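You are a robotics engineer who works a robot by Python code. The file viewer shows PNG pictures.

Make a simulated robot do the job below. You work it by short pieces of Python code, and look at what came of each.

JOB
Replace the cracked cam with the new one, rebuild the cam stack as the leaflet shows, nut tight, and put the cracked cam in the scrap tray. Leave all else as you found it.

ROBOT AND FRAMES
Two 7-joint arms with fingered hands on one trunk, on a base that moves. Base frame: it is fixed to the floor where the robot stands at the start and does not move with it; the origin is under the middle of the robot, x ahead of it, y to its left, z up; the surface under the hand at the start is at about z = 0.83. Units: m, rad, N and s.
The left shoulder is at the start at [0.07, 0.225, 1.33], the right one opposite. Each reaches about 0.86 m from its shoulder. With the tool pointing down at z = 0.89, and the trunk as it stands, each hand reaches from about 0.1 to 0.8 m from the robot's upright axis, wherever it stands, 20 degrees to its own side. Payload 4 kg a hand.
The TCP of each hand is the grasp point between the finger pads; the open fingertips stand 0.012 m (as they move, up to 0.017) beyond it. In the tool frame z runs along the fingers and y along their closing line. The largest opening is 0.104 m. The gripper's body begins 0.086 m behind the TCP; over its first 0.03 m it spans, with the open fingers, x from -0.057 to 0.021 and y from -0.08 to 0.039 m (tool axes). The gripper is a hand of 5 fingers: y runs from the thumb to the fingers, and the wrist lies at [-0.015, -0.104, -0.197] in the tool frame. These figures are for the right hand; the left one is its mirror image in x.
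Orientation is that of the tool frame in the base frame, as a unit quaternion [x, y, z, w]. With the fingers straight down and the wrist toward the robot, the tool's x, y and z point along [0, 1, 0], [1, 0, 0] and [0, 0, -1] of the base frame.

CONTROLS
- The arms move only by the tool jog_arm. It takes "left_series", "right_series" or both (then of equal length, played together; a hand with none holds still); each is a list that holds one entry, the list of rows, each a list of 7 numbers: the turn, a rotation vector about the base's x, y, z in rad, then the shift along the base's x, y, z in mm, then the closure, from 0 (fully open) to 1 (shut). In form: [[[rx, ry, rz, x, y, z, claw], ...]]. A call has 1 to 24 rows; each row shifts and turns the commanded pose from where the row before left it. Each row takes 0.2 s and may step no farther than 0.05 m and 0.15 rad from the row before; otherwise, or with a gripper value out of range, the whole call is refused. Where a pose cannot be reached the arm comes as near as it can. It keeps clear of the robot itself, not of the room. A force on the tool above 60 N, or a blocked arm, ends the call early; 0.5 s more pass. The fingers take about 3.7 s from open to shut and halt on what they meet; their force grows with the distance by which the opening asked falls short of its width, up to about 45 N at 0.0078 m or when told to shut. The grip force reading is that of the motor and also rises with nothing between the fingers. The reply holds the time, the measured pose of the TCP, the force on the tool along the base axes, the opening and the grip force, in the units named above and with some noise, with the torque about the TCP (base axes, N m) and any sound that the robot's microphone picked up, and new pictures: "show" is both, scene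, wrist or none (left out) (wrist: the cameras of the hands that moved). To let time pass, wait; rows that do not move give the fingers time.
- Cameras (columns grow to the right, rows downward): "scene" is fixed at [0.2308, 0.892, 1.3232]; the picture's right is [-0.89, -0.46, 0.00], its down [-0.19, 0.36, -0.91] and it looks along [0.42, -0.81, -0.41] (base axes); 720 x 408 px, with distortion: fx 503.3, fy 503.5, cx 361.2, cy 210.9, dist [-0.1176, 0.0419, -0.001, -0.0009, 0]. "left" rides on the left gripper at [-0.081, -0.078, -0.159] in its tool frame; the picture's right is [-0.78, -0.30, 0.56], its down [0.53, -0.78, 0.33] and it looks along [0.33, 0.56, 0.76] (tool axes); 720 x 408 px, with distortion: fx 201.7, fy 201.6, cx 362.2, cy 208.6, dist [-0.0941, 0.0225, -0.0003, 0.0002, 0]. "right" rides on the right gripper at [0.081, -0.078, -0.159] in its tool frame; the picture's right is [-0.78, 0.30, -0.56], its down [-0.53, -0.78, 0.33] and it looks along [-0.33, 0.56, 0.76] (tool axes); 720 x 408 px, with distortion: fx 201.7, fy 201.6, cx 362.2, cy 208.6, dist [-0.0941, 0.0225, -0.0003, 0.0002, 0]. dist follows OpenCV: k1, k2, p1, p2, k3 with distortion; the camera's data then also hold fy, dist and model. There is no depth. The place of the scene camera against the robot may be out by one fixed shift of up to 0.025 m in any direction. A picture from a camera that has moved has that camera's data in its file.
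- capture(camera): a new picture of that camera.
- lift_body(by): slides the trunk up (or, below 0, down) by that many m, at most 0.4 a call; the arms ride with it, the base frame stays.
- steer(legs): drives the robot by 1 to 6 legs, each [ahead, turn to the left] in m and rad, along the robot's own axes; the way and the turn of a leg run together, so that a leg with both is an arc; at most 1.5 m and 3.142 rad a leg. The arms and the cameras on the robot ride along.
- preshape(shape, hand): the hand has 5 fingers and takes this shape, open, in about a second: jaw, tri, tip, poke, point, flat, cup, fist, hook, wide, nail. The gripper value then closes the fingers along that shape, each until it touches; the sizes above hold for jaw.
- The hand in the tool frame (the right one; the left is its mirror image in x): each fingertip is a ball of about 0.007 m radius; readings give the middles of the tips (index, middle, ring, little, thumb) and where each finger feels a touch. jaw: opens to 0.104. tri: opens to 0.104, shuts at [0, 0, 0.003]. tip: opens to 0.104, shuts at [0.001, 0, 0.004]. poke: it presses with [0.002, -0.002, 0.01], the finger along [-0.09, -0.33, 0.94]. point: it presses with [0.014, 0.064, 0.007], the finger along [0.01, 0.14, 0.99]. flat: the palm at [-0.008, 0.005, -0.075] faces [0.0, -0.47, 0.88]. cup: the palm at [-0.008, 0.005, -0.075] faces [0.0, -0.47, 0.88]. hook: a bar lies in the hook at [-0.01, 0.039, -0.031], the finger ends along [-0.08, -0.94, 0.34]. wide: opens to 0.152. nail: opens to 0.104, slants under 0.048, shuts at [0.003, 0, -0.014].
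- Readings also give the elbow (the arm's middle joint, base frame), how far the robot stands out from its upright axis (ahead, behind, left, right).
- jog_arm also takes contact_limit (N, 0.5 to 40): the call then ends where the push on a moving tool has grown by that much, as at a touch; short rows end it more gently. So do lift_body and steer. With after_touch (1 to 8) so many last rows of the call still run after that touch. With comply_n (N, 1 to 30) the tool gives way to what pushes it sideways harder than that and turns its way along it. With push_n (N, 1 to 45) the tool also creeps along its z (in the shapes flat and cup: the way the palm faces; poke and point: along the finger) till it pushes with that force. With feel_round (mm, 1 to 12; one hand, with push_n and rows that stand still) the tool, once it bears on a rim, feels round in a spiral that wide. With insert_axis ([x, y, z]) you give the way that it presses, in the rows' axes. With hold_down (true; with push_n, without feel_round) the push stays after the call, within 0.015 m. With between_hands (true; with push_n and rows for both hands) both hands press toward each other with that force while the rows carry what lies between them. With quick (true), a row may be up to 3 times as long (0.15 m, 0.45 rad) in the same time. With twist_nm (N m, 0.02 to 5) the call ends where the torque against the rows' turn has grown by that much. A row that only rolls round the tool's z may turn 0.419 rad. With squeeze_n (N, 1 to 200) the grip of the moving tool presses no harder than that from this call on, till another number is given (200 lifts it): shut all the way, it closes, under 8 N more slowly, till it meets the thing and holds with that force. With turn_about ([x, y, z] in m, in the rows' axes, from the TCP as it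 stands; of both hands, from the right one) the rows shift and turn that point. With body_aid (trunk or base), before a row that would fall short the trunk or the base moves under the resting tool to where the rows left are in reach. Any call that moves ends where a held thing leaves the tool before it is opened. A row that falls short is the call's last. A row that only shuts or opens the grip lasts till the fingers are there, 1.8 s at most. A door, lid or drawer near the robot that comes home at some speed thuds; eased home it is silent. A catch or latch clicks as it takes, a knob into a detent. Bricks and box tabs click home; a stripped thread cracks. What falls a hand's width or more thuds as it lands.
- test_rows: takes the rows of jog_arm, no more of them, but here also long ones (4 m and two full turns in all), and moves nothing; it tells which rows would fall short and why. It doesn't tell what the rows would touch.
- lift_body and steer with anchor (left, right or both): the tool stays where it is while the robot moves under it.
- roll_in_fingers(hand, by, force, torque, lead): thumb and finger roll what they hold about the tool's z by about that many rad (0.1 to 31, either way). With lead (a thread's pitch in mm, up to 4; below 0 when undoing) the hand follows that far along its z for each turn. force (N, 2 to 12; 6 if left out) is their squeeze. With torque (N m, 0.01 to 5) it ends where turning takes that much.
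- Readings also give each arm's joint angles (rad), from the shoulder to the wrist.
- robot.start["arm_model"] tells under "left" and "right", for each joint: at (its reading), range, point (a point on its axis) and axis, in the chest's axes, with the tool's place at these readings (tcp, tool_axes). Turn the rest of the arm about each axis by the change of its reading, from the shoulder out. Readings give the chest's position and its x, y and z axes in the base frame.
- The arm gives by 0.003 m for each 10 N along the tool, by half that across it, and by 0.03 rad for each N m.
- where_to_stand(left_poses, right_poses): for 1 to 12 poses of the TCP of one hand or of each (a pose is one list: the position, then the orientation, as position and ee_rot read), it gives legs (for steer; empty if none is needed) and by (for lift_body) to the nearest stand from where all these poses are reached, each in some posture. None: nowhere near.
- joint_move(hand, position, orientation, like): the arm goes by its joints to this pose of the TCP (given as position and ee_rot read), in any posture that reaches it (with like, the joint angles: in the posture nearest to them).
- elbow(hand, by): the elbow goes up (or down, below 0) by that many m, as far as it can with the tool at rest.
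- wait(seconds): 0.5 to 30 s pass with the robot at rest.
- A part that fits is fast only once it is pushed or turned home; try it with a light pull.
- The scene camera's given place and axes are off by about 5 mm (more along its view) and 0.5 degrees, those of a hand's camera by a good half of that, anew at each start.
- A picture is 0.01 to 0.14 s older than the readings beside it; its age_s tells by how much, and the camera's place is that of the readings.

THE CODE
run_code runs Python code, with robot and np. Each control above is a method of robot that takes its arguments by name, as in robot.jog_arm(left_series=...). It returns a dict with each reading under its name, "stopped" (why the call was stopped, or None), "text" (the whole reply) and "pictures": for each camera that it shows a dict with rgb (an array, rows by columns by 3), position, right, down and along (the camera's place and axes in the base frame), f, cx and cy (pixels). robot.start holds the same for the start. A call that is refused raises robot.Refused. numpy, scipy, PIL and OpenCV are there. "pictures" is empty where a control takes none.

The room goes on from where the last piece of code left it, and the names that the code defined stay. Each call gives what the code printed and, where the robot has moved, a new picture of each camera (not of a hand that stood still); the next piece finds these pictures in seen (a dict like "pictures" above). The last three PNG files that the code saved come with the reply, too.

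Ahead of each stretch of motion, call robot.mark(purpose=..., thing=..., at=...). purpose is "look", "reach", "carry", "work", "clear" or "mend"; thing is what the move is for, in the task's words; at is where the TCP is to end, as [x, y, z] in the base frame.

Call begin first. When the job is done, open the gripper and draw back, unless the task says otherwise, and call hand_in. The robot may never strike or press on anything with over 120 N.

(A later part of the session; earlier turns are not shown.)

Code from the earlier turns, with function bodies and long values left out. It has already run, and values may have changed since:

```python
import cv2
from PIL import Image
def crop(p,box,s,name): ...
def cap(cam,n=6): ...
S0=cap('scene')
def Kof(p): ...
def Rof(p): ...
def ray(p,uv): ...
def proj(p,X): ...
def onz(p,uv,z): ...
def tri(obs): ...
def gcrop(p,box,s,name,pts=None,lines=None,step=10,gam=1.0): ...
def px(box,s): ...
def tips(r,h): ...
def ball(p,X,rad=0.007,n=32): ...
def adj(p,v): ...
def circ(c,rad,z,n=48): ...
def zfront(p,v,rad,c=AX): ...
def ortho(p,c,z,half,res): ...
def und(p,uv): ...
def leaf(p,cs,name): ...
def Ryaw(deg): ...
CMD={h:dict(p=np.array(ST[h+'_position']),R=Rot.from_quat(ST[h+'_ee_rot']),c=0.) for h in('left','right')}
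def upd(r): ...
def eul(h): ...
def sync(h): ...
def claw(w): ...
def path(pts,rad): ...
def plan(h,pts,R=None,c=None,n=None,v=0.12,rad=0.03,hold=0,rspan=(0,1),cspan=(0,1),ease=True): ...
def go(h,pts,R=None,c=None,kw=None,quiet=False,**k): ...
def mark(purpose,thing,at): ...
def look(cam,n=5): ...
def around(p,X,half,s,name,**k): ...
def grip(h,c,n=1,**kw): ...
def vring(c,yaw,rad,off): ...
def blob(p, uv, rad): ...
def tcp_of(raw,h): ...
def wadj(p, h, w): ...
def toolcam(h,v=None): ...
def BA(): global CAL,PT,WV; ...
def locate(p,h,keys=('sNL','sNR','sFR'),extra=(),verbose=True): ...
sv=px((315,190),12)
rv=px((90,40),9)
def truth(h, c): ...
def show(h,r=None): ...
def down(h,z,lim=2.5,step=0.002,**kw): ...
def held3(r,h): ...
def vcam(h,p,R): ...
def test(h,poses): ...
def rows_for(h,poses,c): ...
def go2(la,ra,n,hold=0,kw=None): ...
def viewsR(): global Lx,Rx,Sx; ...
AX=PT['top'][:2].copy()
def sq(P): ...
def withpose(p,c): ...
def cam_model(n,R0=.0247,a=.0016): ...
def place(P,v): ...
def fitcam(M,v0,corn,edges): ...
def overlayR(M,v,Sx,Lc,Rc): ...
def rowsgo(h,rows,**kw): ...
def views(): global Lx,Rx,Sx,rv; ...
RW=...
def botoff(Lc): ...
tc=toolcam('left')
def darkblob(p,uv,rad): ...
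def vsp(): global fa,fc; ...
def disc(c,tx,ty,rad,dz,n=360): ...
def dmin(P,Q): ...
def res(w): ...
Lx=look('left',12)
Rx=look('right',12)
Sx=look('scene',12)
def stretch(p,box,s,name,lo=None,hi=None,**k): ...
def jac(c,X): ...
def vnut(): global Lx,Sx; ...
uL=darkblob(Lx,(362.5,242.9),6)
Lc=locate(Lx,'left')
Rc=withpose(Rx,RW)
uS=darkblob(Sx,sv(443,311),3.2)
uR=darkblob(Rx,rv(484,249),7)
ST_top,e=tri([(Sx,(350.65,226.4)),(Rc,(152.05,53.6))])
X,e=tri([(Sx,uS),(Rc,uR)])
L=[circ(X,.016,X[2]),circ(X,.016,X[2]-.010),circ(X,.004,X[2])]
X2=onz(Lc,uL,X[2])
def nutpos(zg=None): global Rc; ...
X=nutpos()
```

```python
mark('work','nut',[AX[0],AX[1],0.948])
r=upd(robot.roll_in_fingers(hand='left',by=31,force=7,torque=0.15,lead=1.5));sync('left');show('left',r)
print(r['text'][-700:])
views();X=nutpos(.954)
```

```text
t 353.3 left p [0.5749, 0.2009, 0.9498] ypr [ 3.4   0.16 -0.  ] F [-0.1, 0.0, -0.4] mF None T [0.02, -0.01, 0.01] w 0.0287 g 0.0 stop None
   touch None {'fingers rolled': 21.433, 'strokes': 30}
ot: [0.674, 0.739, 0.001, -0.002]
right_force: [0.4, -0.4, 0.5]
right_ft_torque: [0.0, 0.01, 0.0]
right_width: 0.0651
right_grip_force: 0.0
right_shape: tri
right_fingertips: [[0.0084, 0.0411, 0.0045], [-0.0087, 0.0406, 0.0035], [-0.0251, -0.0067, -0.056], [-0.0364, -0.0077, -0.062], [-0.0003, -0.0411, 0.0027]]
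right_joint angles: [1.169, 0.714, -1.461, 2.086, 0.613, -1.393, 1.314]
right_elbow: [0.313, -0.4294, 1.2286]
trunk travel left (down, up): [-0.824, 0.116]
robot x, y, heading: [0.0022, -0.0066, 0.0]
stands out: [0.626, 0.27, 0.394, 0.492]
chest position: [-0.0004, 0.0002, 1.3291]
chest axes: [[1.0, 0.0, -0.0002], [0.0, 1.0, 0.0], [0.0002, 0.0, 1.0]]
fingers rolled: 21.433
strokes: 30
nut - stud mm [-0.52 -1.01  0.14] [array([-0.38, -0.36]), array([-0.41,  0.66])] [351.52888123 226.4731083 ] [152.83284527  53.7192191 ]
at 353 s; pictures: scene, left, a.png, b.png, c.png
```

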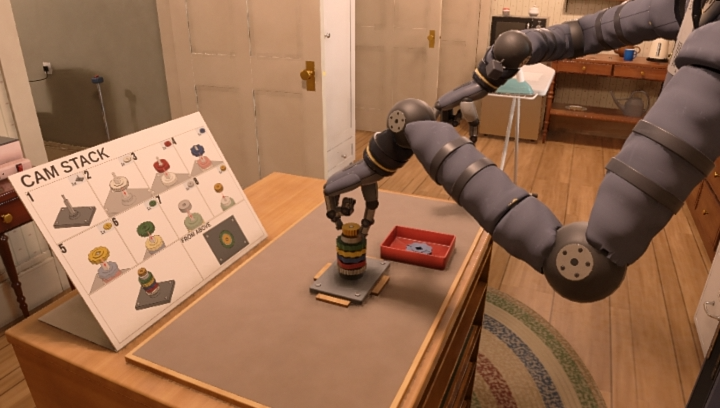

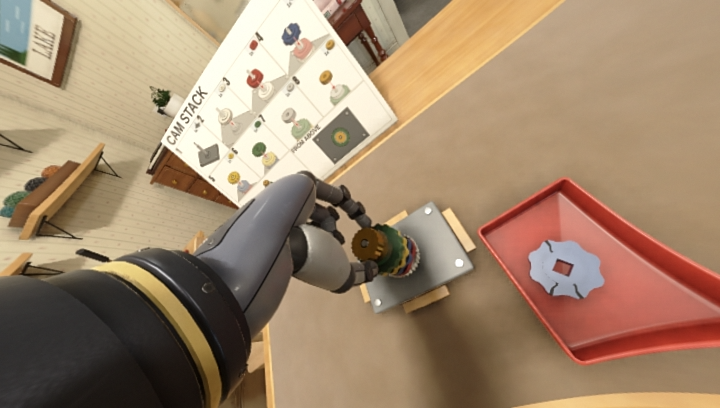

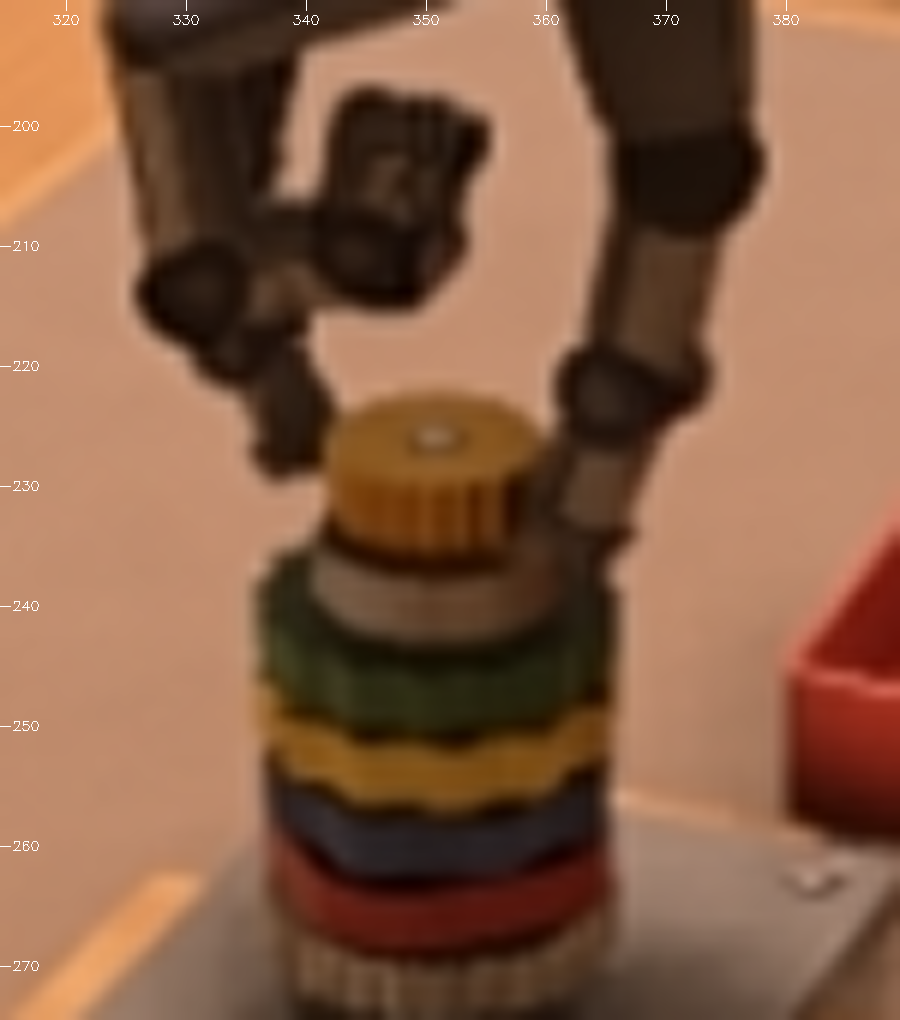

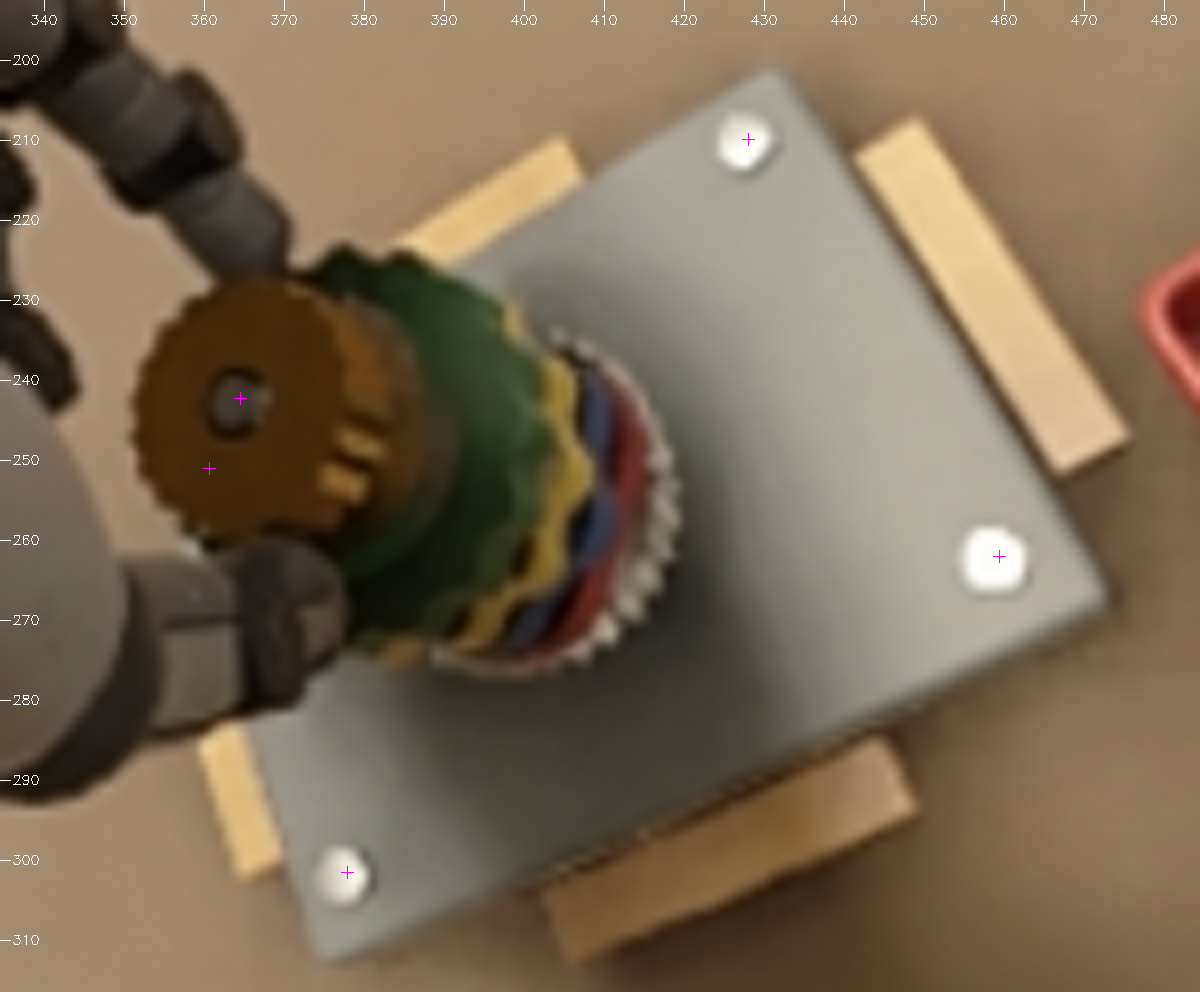

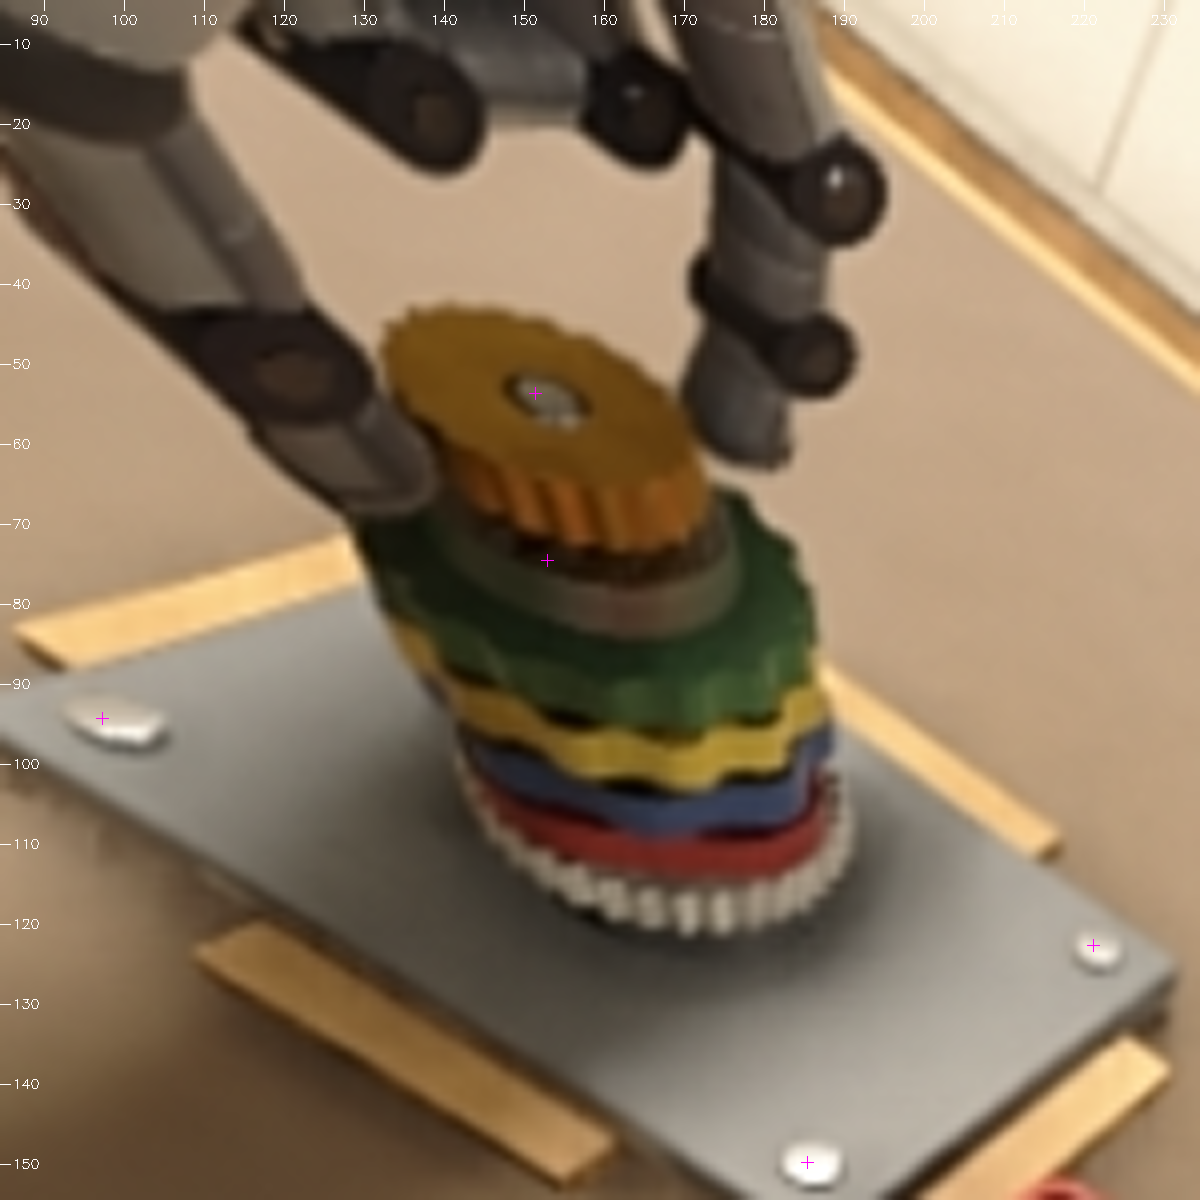

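```python
L_prev,R_prev=Lx,Rx
r=upd(robot.roll_in_fingers(hand='left',by=14,force=7,torque=0.15,lead=1.5));sync('left');show('left',r)
print(r['text'][-300:])
views()
```

```text
t 424.8 left p [0.5599, 0.1965, 0.9538] ypr [-42.97  -0.85   0.62] F [-0.2, -1.1, -0.8] mF [-0.82, -1.24, 0.79] T [0.0, -0.02, 0.02] w 0.0562 g 0.0 stop None
   touch None {'fingers rolled': 10.856, 'strokes': 16}
, 1.2299]
trunk travel left (down, up): [-0.824, 0.116]
robot x, y, heading: [0.0022, -0.0067, 0.0]
stands out: [0.619, 0.27, 0.47, 0.493]
chest position: [-0.0004, 0.0002, 1.3291]
chest axes: [[1.0, 0.0001, -0.0002], [-0.0001, 1.0, -0.0001], [0.0002, 0.0001, 1.0]]
fingers rolled: 10.856
strokes: 16
at 425 s; pictures: scene, left, a.png, b.png, c.png
```

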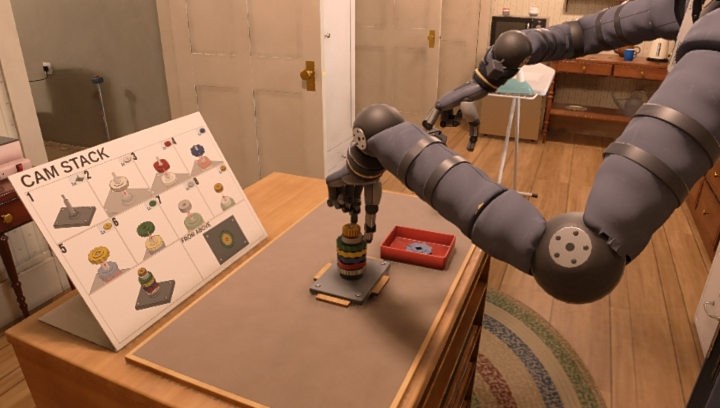

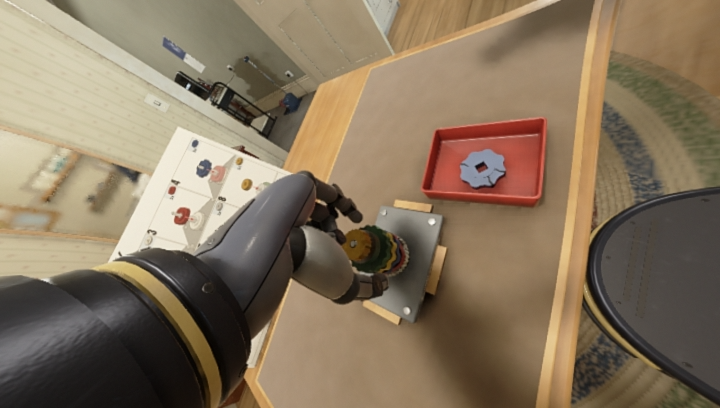

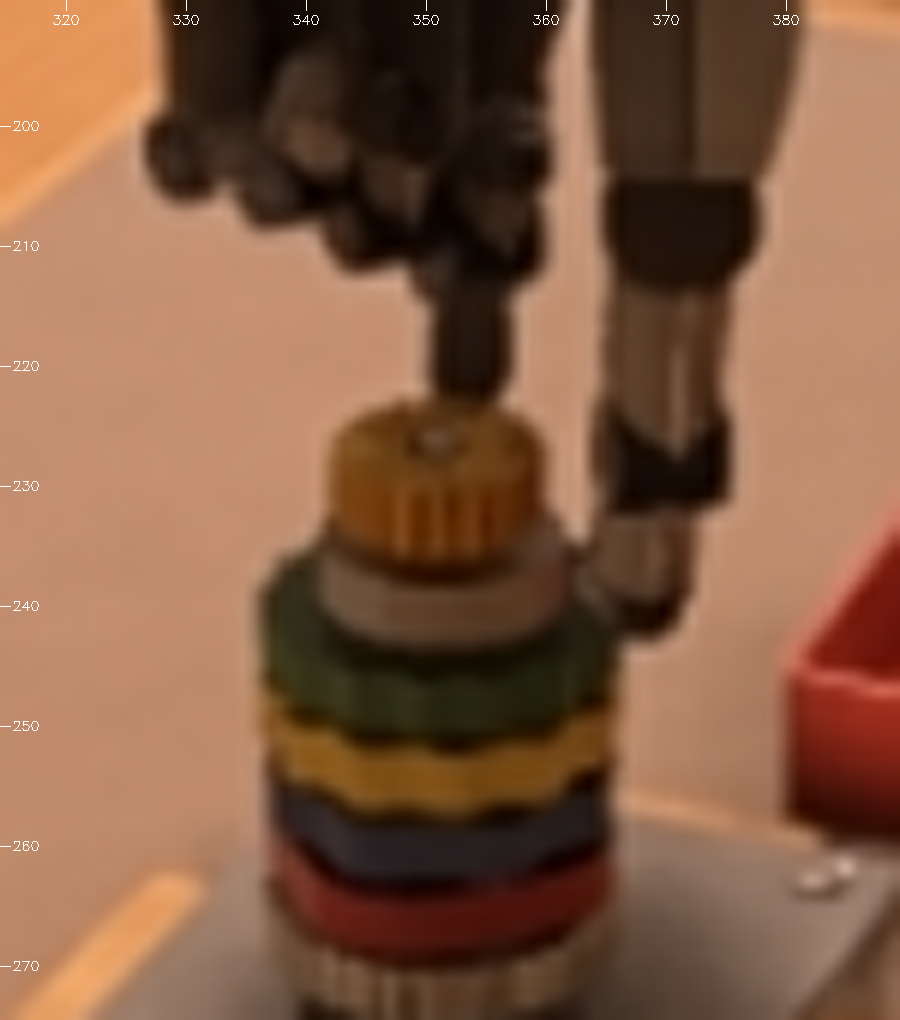

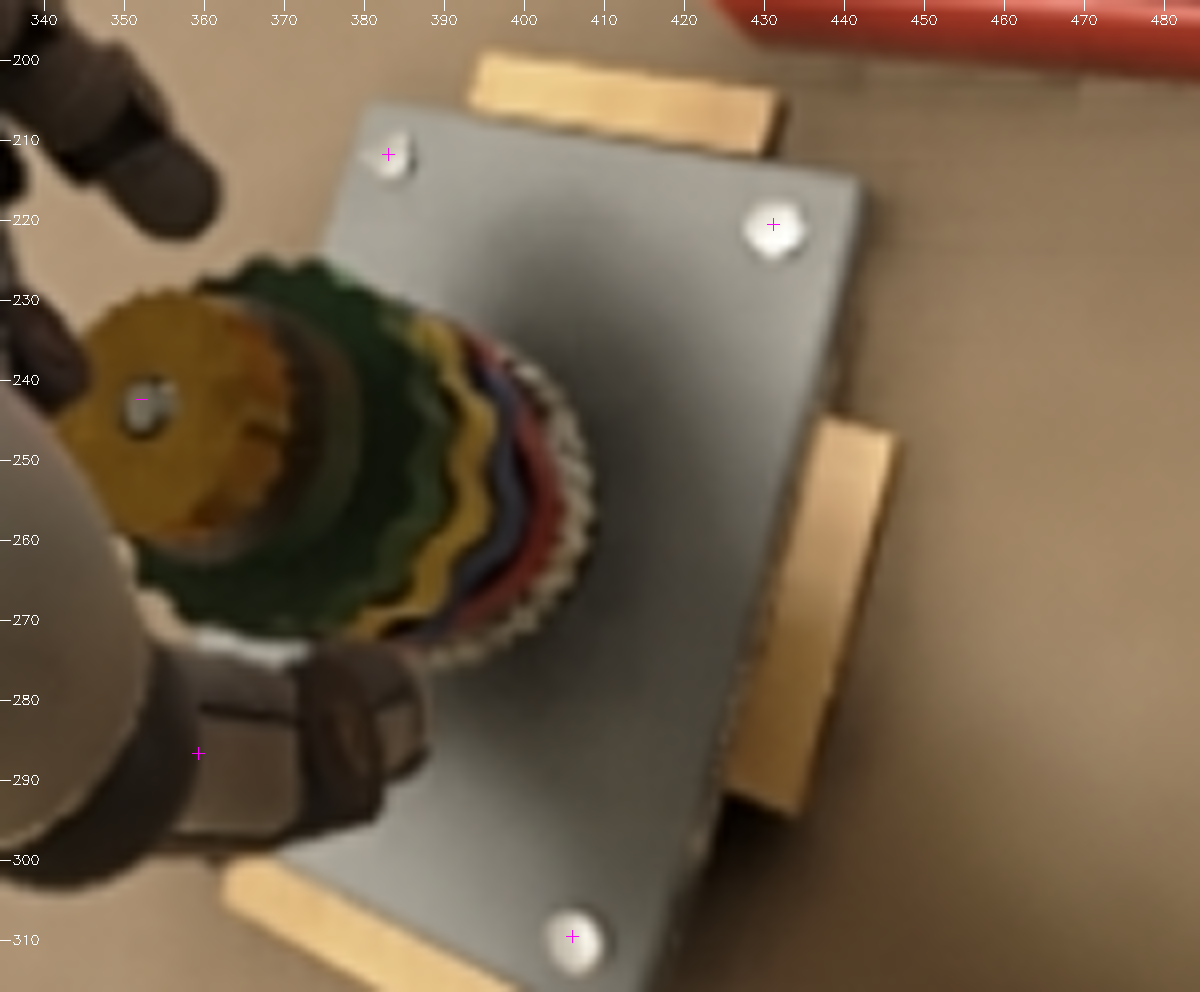

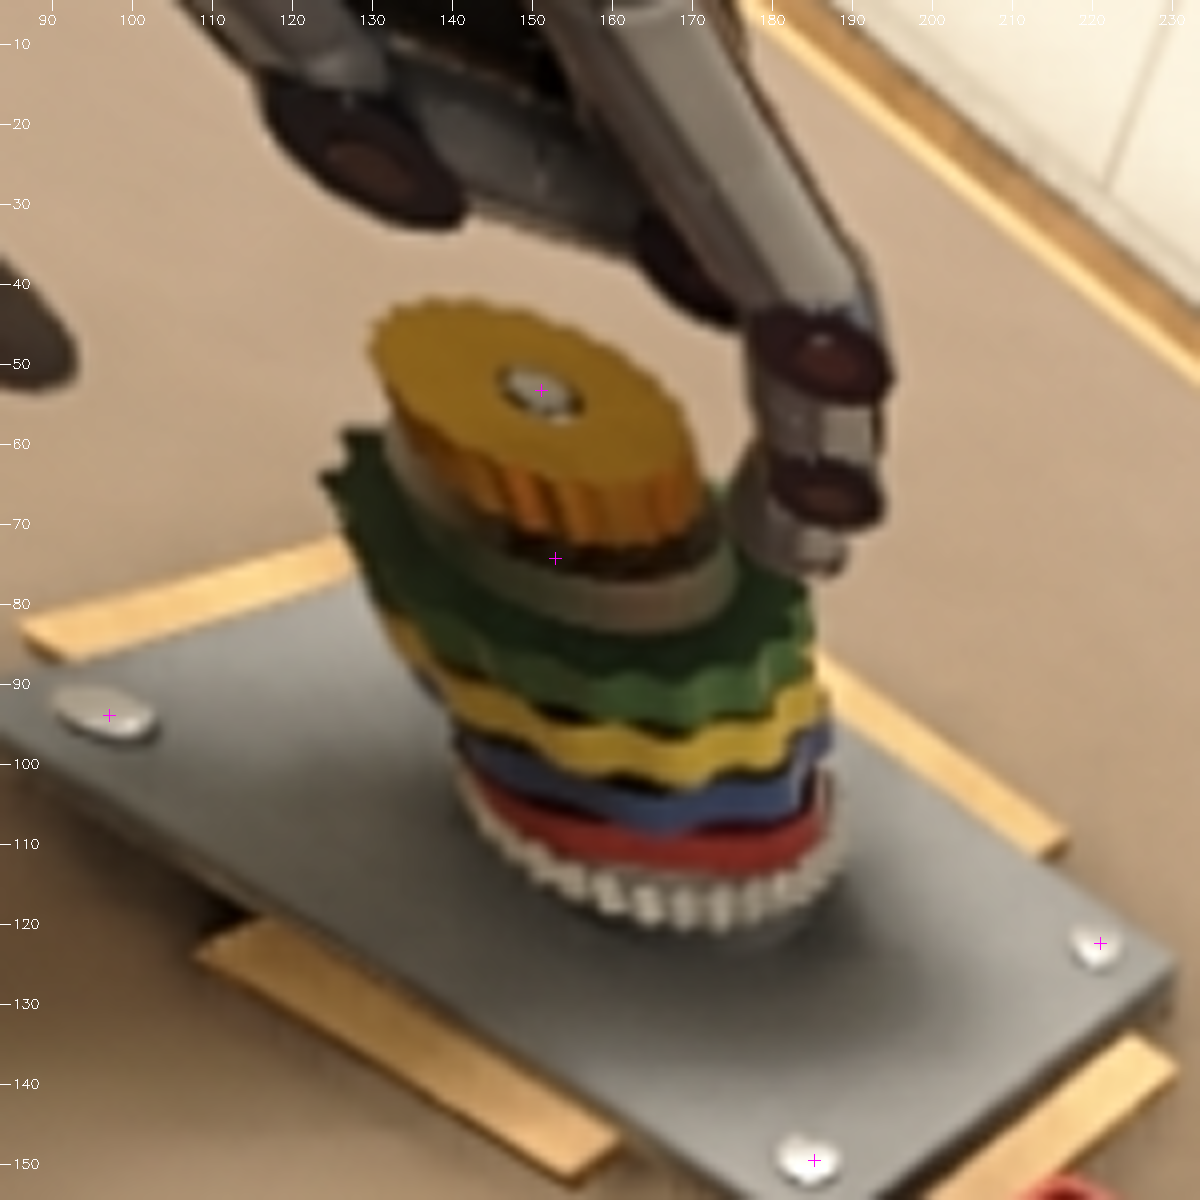

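```python
print(r['text'][:1100])
Sx=look('scene',12);Rx=look('right',12);Lx=look('left',12)
a=gcrop(S0,(330,215,372,255),12,None,gam=.7,step=4);b=gcrop(Sx,(330,215,372,255),12,None,gam=.55,step=4)
Image.fromarray(np.hstack([a,b])).save('a.png')
a=gcrop(R_prev,(122,36,182,90),10,None,gam=.7,step=4);b=gcrop(Rx,(122,36,182,90),10,None,gam=.7,step=4)
Image.fromarray(np.hstack([a,b])).save('c.png')
Image.fromarray(cv2.resize(Rx['rgb'],None,fx=2,fy=2,interpolation=cv2.INTER_CUBIC)).save('b.png')
print(R_prev['raw']['position'],Rx['raw']['position'])
```

```text
clock: 424.8
left_position: [0.5599, 0.1965, 0.9538]
left_ee_rot: [0.917, 0.399, 0.009, -0.002]
left_force: [-0.2, -1.1, -0.8]
left_mean force: [-0.82, -1.24, 0.79]
left_ft_torque: [0.0, -0.02, 0.02]
left_width: 0.0562
left_grip_force: 0.0
left_shape: tip
left_fingertips: [[0.0008, 0.0346, 0.0039], [0.0079, -0.0035, -0.0484], [0.0251, -0.0069, -0.0547], [0.036, -0.0074, -0.0616], [0.0002, -0.0357, 0.002]]
left_joint angles: [0.454, 0.557, -0.431, 1.665, 0.881, -1.222, -0.33]
left_elbow: [0.2119, 0.3932, 1.0811]
right_position: [0.5015, -0.1018, 1.0282]
right_ee_rot: [0.674, 0.739, 0.001, -0.002]
right_force: [0.4, -0.5, -0.7]
right_mean force: [0.1, 0.01, 0.12]
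right_ft_torque: [0.0, 0.0, -0.01]
right_width: 0.0651
right_grip_force: 0.2
right_shape: tri
right_fingertips: [[0.0084, 0.0411, 0.0045], [-0.0087, 0.0406, 0.0035], [-0.0251, -0.0067, -0.056], [-0.0364, -0.0077, -0.062], [-0.0003, -0.0411, 0.0027]]
right_joint angles: [1.169, 0.716, -1.459, 2.086, 0.613, -1.393, 1.312]
right_elbow: [0.3085, -0.4268, 1.2299]
trunk travel left (down, up): [-0.824, 0.116]
robot x, y, heading: [0
[ 0.4156 -0.0302  1.1878] [ 0.4154 -0.0306  1.1877]
at 425 s; pictures: a.png, c.png, b.png
```

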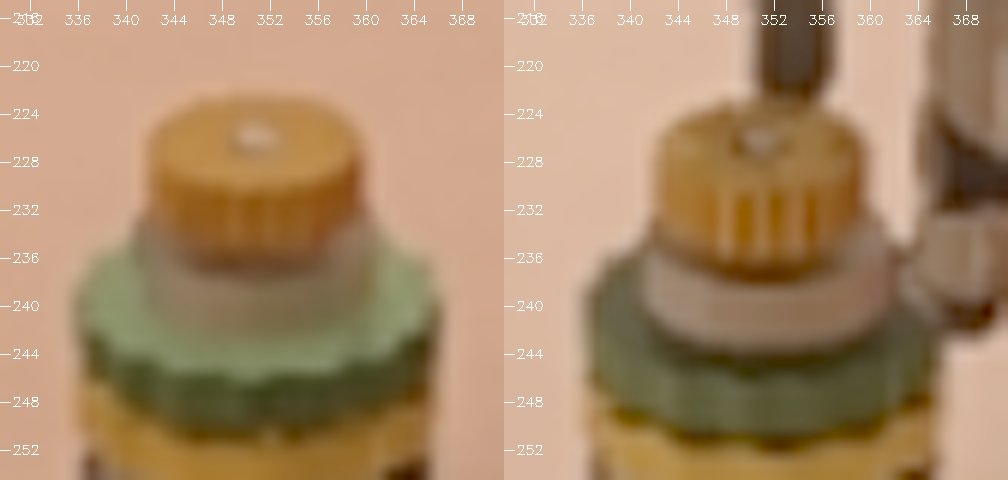

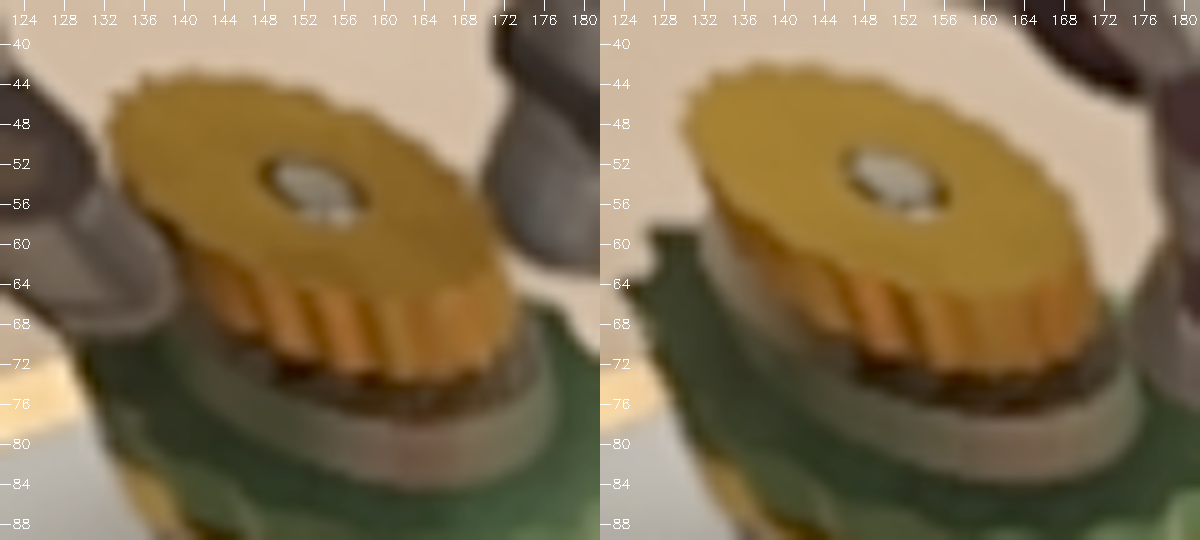

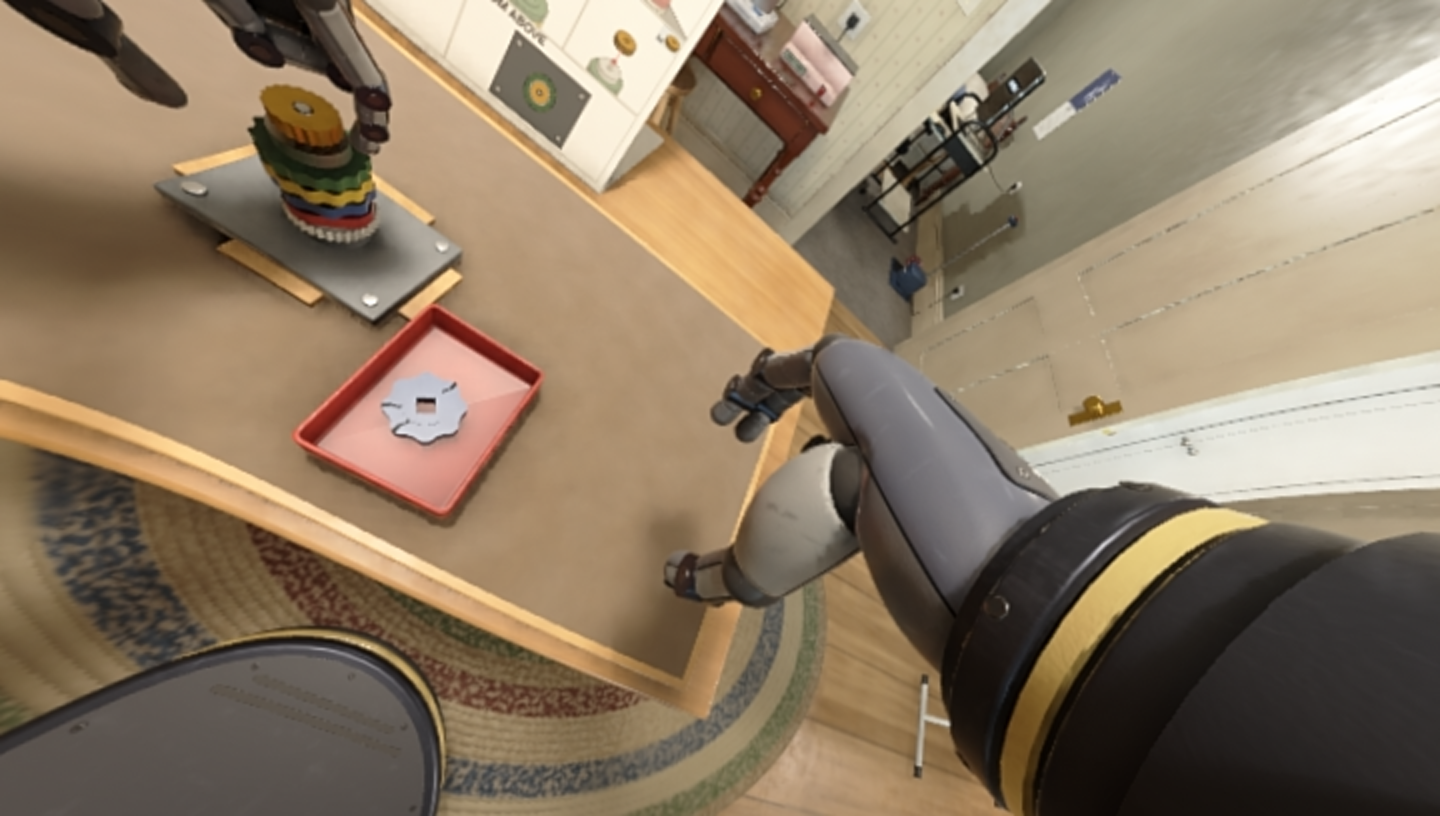

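```python
uS=blob(Sx,(350.9,226.3),2.2);uL=blob(Lx,(353.2,243.2),4.5)
N,e=tri([(Sx,uS),(Lx,uL)]);print(uS,uL,np.round((N[:2]-AX)*1e3,2),N[2],e)
R30=Ryaw(30);ty=R30.as_matrix()[:,1]
tg=N-ty*.0015;tg[1]-=.0005;tg[2]=.950
CMD['left']['c']=claw(.056)
mark('mend','nut',tg)
r=go('left',[[tg[0],tg[1],.974]],R=Ryaw(0),n=12,rspan=(.25,1))
r=upd(robot.preshape(shape='tri',hand='left'));CMD['left']['c']=0.0
r=go('left',[tg],R=R30,c=claw(.046),n=12,hold=1,kw=dict(contact_limit=3))
print(r['left_fingertips'])
views()
```

```text
[351.        226.1802974] [353.43443594 242.80177321] [-0.85 -0.11] 0.9513323039524187 [array([0.25, 0.24]), array([-0.57, -0.18])]
t 427.4 left p [0.5766, 0.1974, 0.9739] ypr [ 0.   -0.24  0.08] F [0.2, 0.5, -0.5] mF None T [0.0, -0.03, -0.02] w 0.0564 g 0.0 stop None
   touch None {}
t 431.5 left p [0.5754, 0.1961, 0.9487] ypr [29.84 -0.41  0.03] F [0.3, -0.6, 0.1] mF None T [0.01, 0.01, -0.02] w 0.0458 g 0.0 stop None
   touch None {}
[[-0.0087, 0.03, 0.0036], [0.0079, 0.0298, 0.0041], [0.0251, -0.0069, -0.0547], [0.0356, -0.009, -0.0617], [-0.0001, -0.0302, 0.0026]]
at 431 s; pictures: scene, left, a.png, b.png, c.png
```

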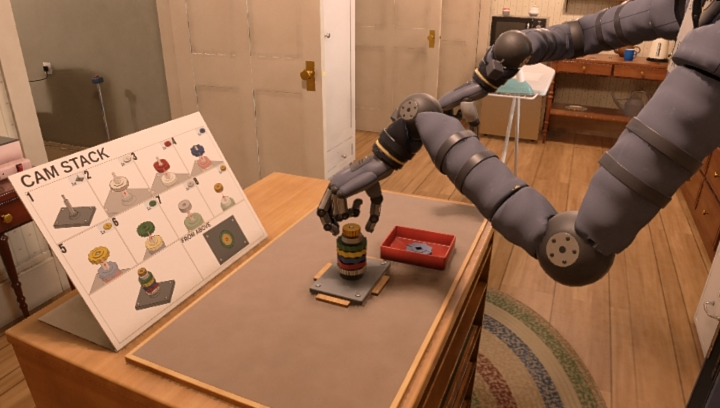

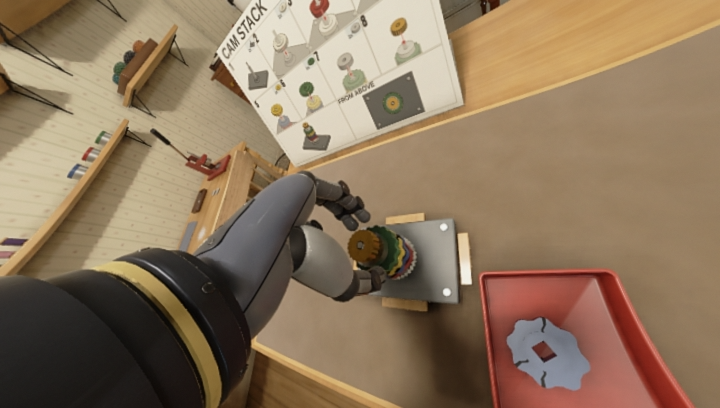

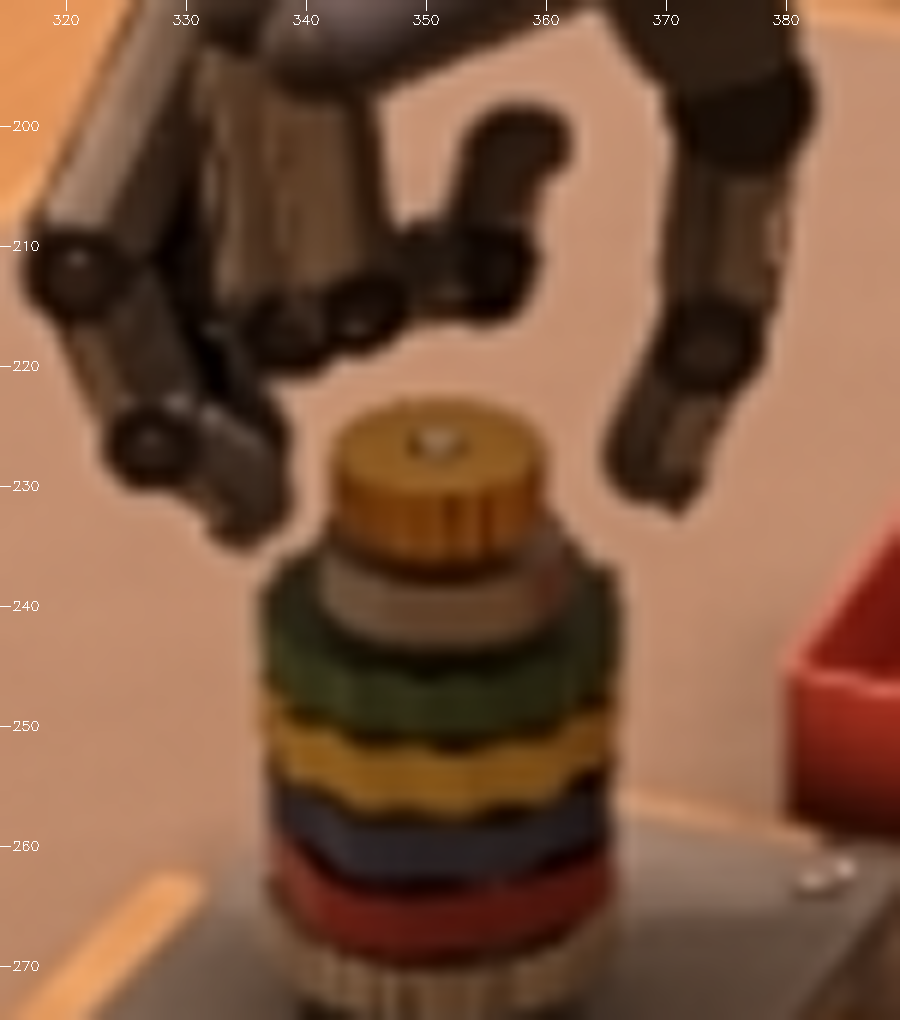

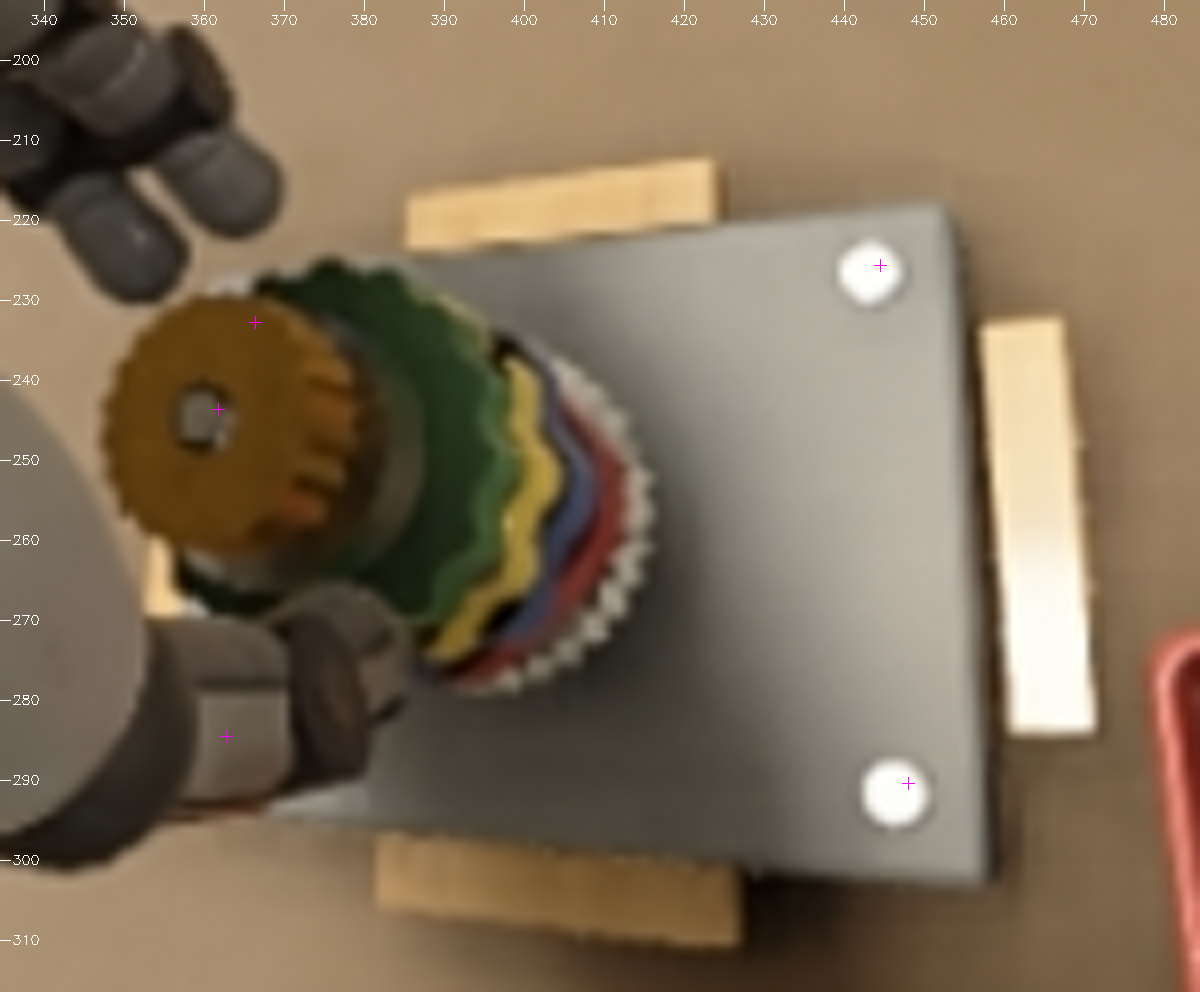

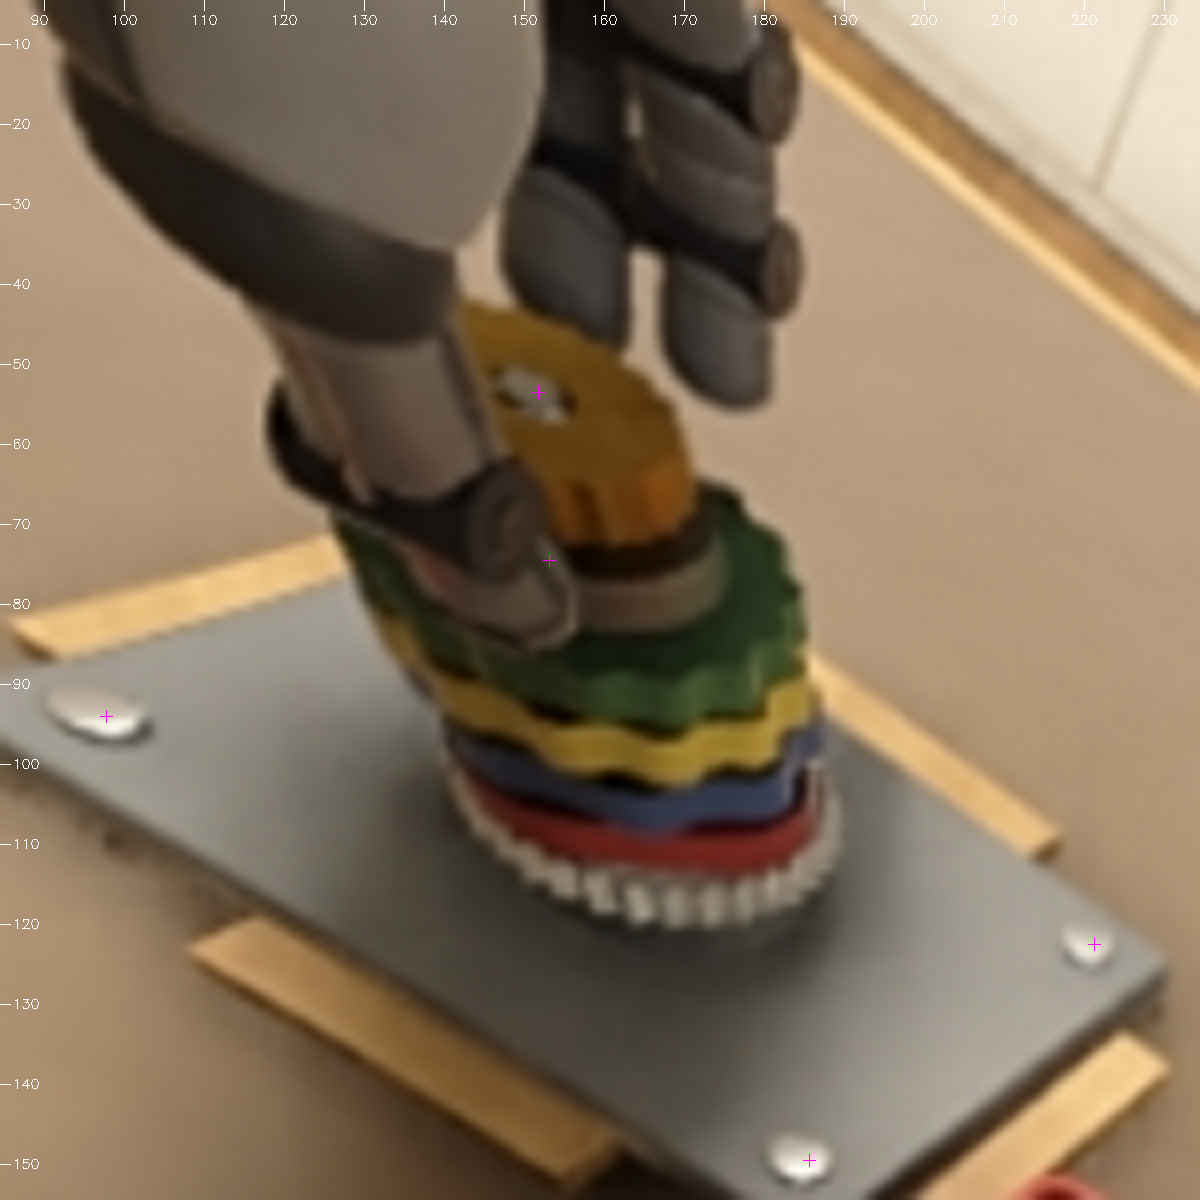

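```python
uS=blob(Sx,(350.9,226.3),2.2);uL=(359.6,244.5)
N,e=tri([(Sx,uS),(Lx,uL)]);t,Rt=tcp_of(Lx['raw'],'left');print(uS,np.round((N[:2]-AX)*1e3,2),N[2],e,t,np.round(Rt.T@(N-t)*1e3,1))
for z in (-.004,-.003,-.002,-.001): print(z,np.round(onz(tc,uL,z)*1e3,2))
```

```text
[351.01182383 226.00354715] [-1.18  1.41] 0.9528901143172306 [array([-0.02, -0.01]), array([0.01, 0.03])] [0.57662445 0.19503355 0.95150088] [ 3.9  1.8 -1.4]
-0.004 [ 2.49  0.5  -4.  ]
-0.003 [ 3.03  1.01 -3.  ]
-0.002 [ 3.57  1.53 -2.  ]
-0.001 [ 4.11  2.04 -1.  ]
at 431 s; pictures: none, as the robot has not moved
```

```python
p=CMD['left']['p'];tx=R30.as_matrix()[:,0]
r=go('left',[p+tx*.0033],c=claw(.037),n=4,hold=1)
Sx=look('scene');Lx=look('left')
uL=blob(Lx,(362.5,243),4.5);print(uL,np.round(onz(tc,uL,-.002)*1e3,2))
off=onz(tc,uL,-.002)
if abs(off[0])<.0016:
    r=grip('left',1.0,3,squeeze_n=22);print(r['left_fingertips'])
views()
```

```text
t 432.8 left p [0.5751, 0.2002, 0.9506] ypr [29.84 -0.41  0.03] F [-0.3, 0.7, 0.7] mF None T [0.01, -0.01, 0.01] w 0.0371 g 0.1 stop None
   touch None {}
[364.84428869 242.31902097] [-2.5   0.58 -2.  ]
at 433 s; pictures: scene, left, a.png, b.png, c.png
```

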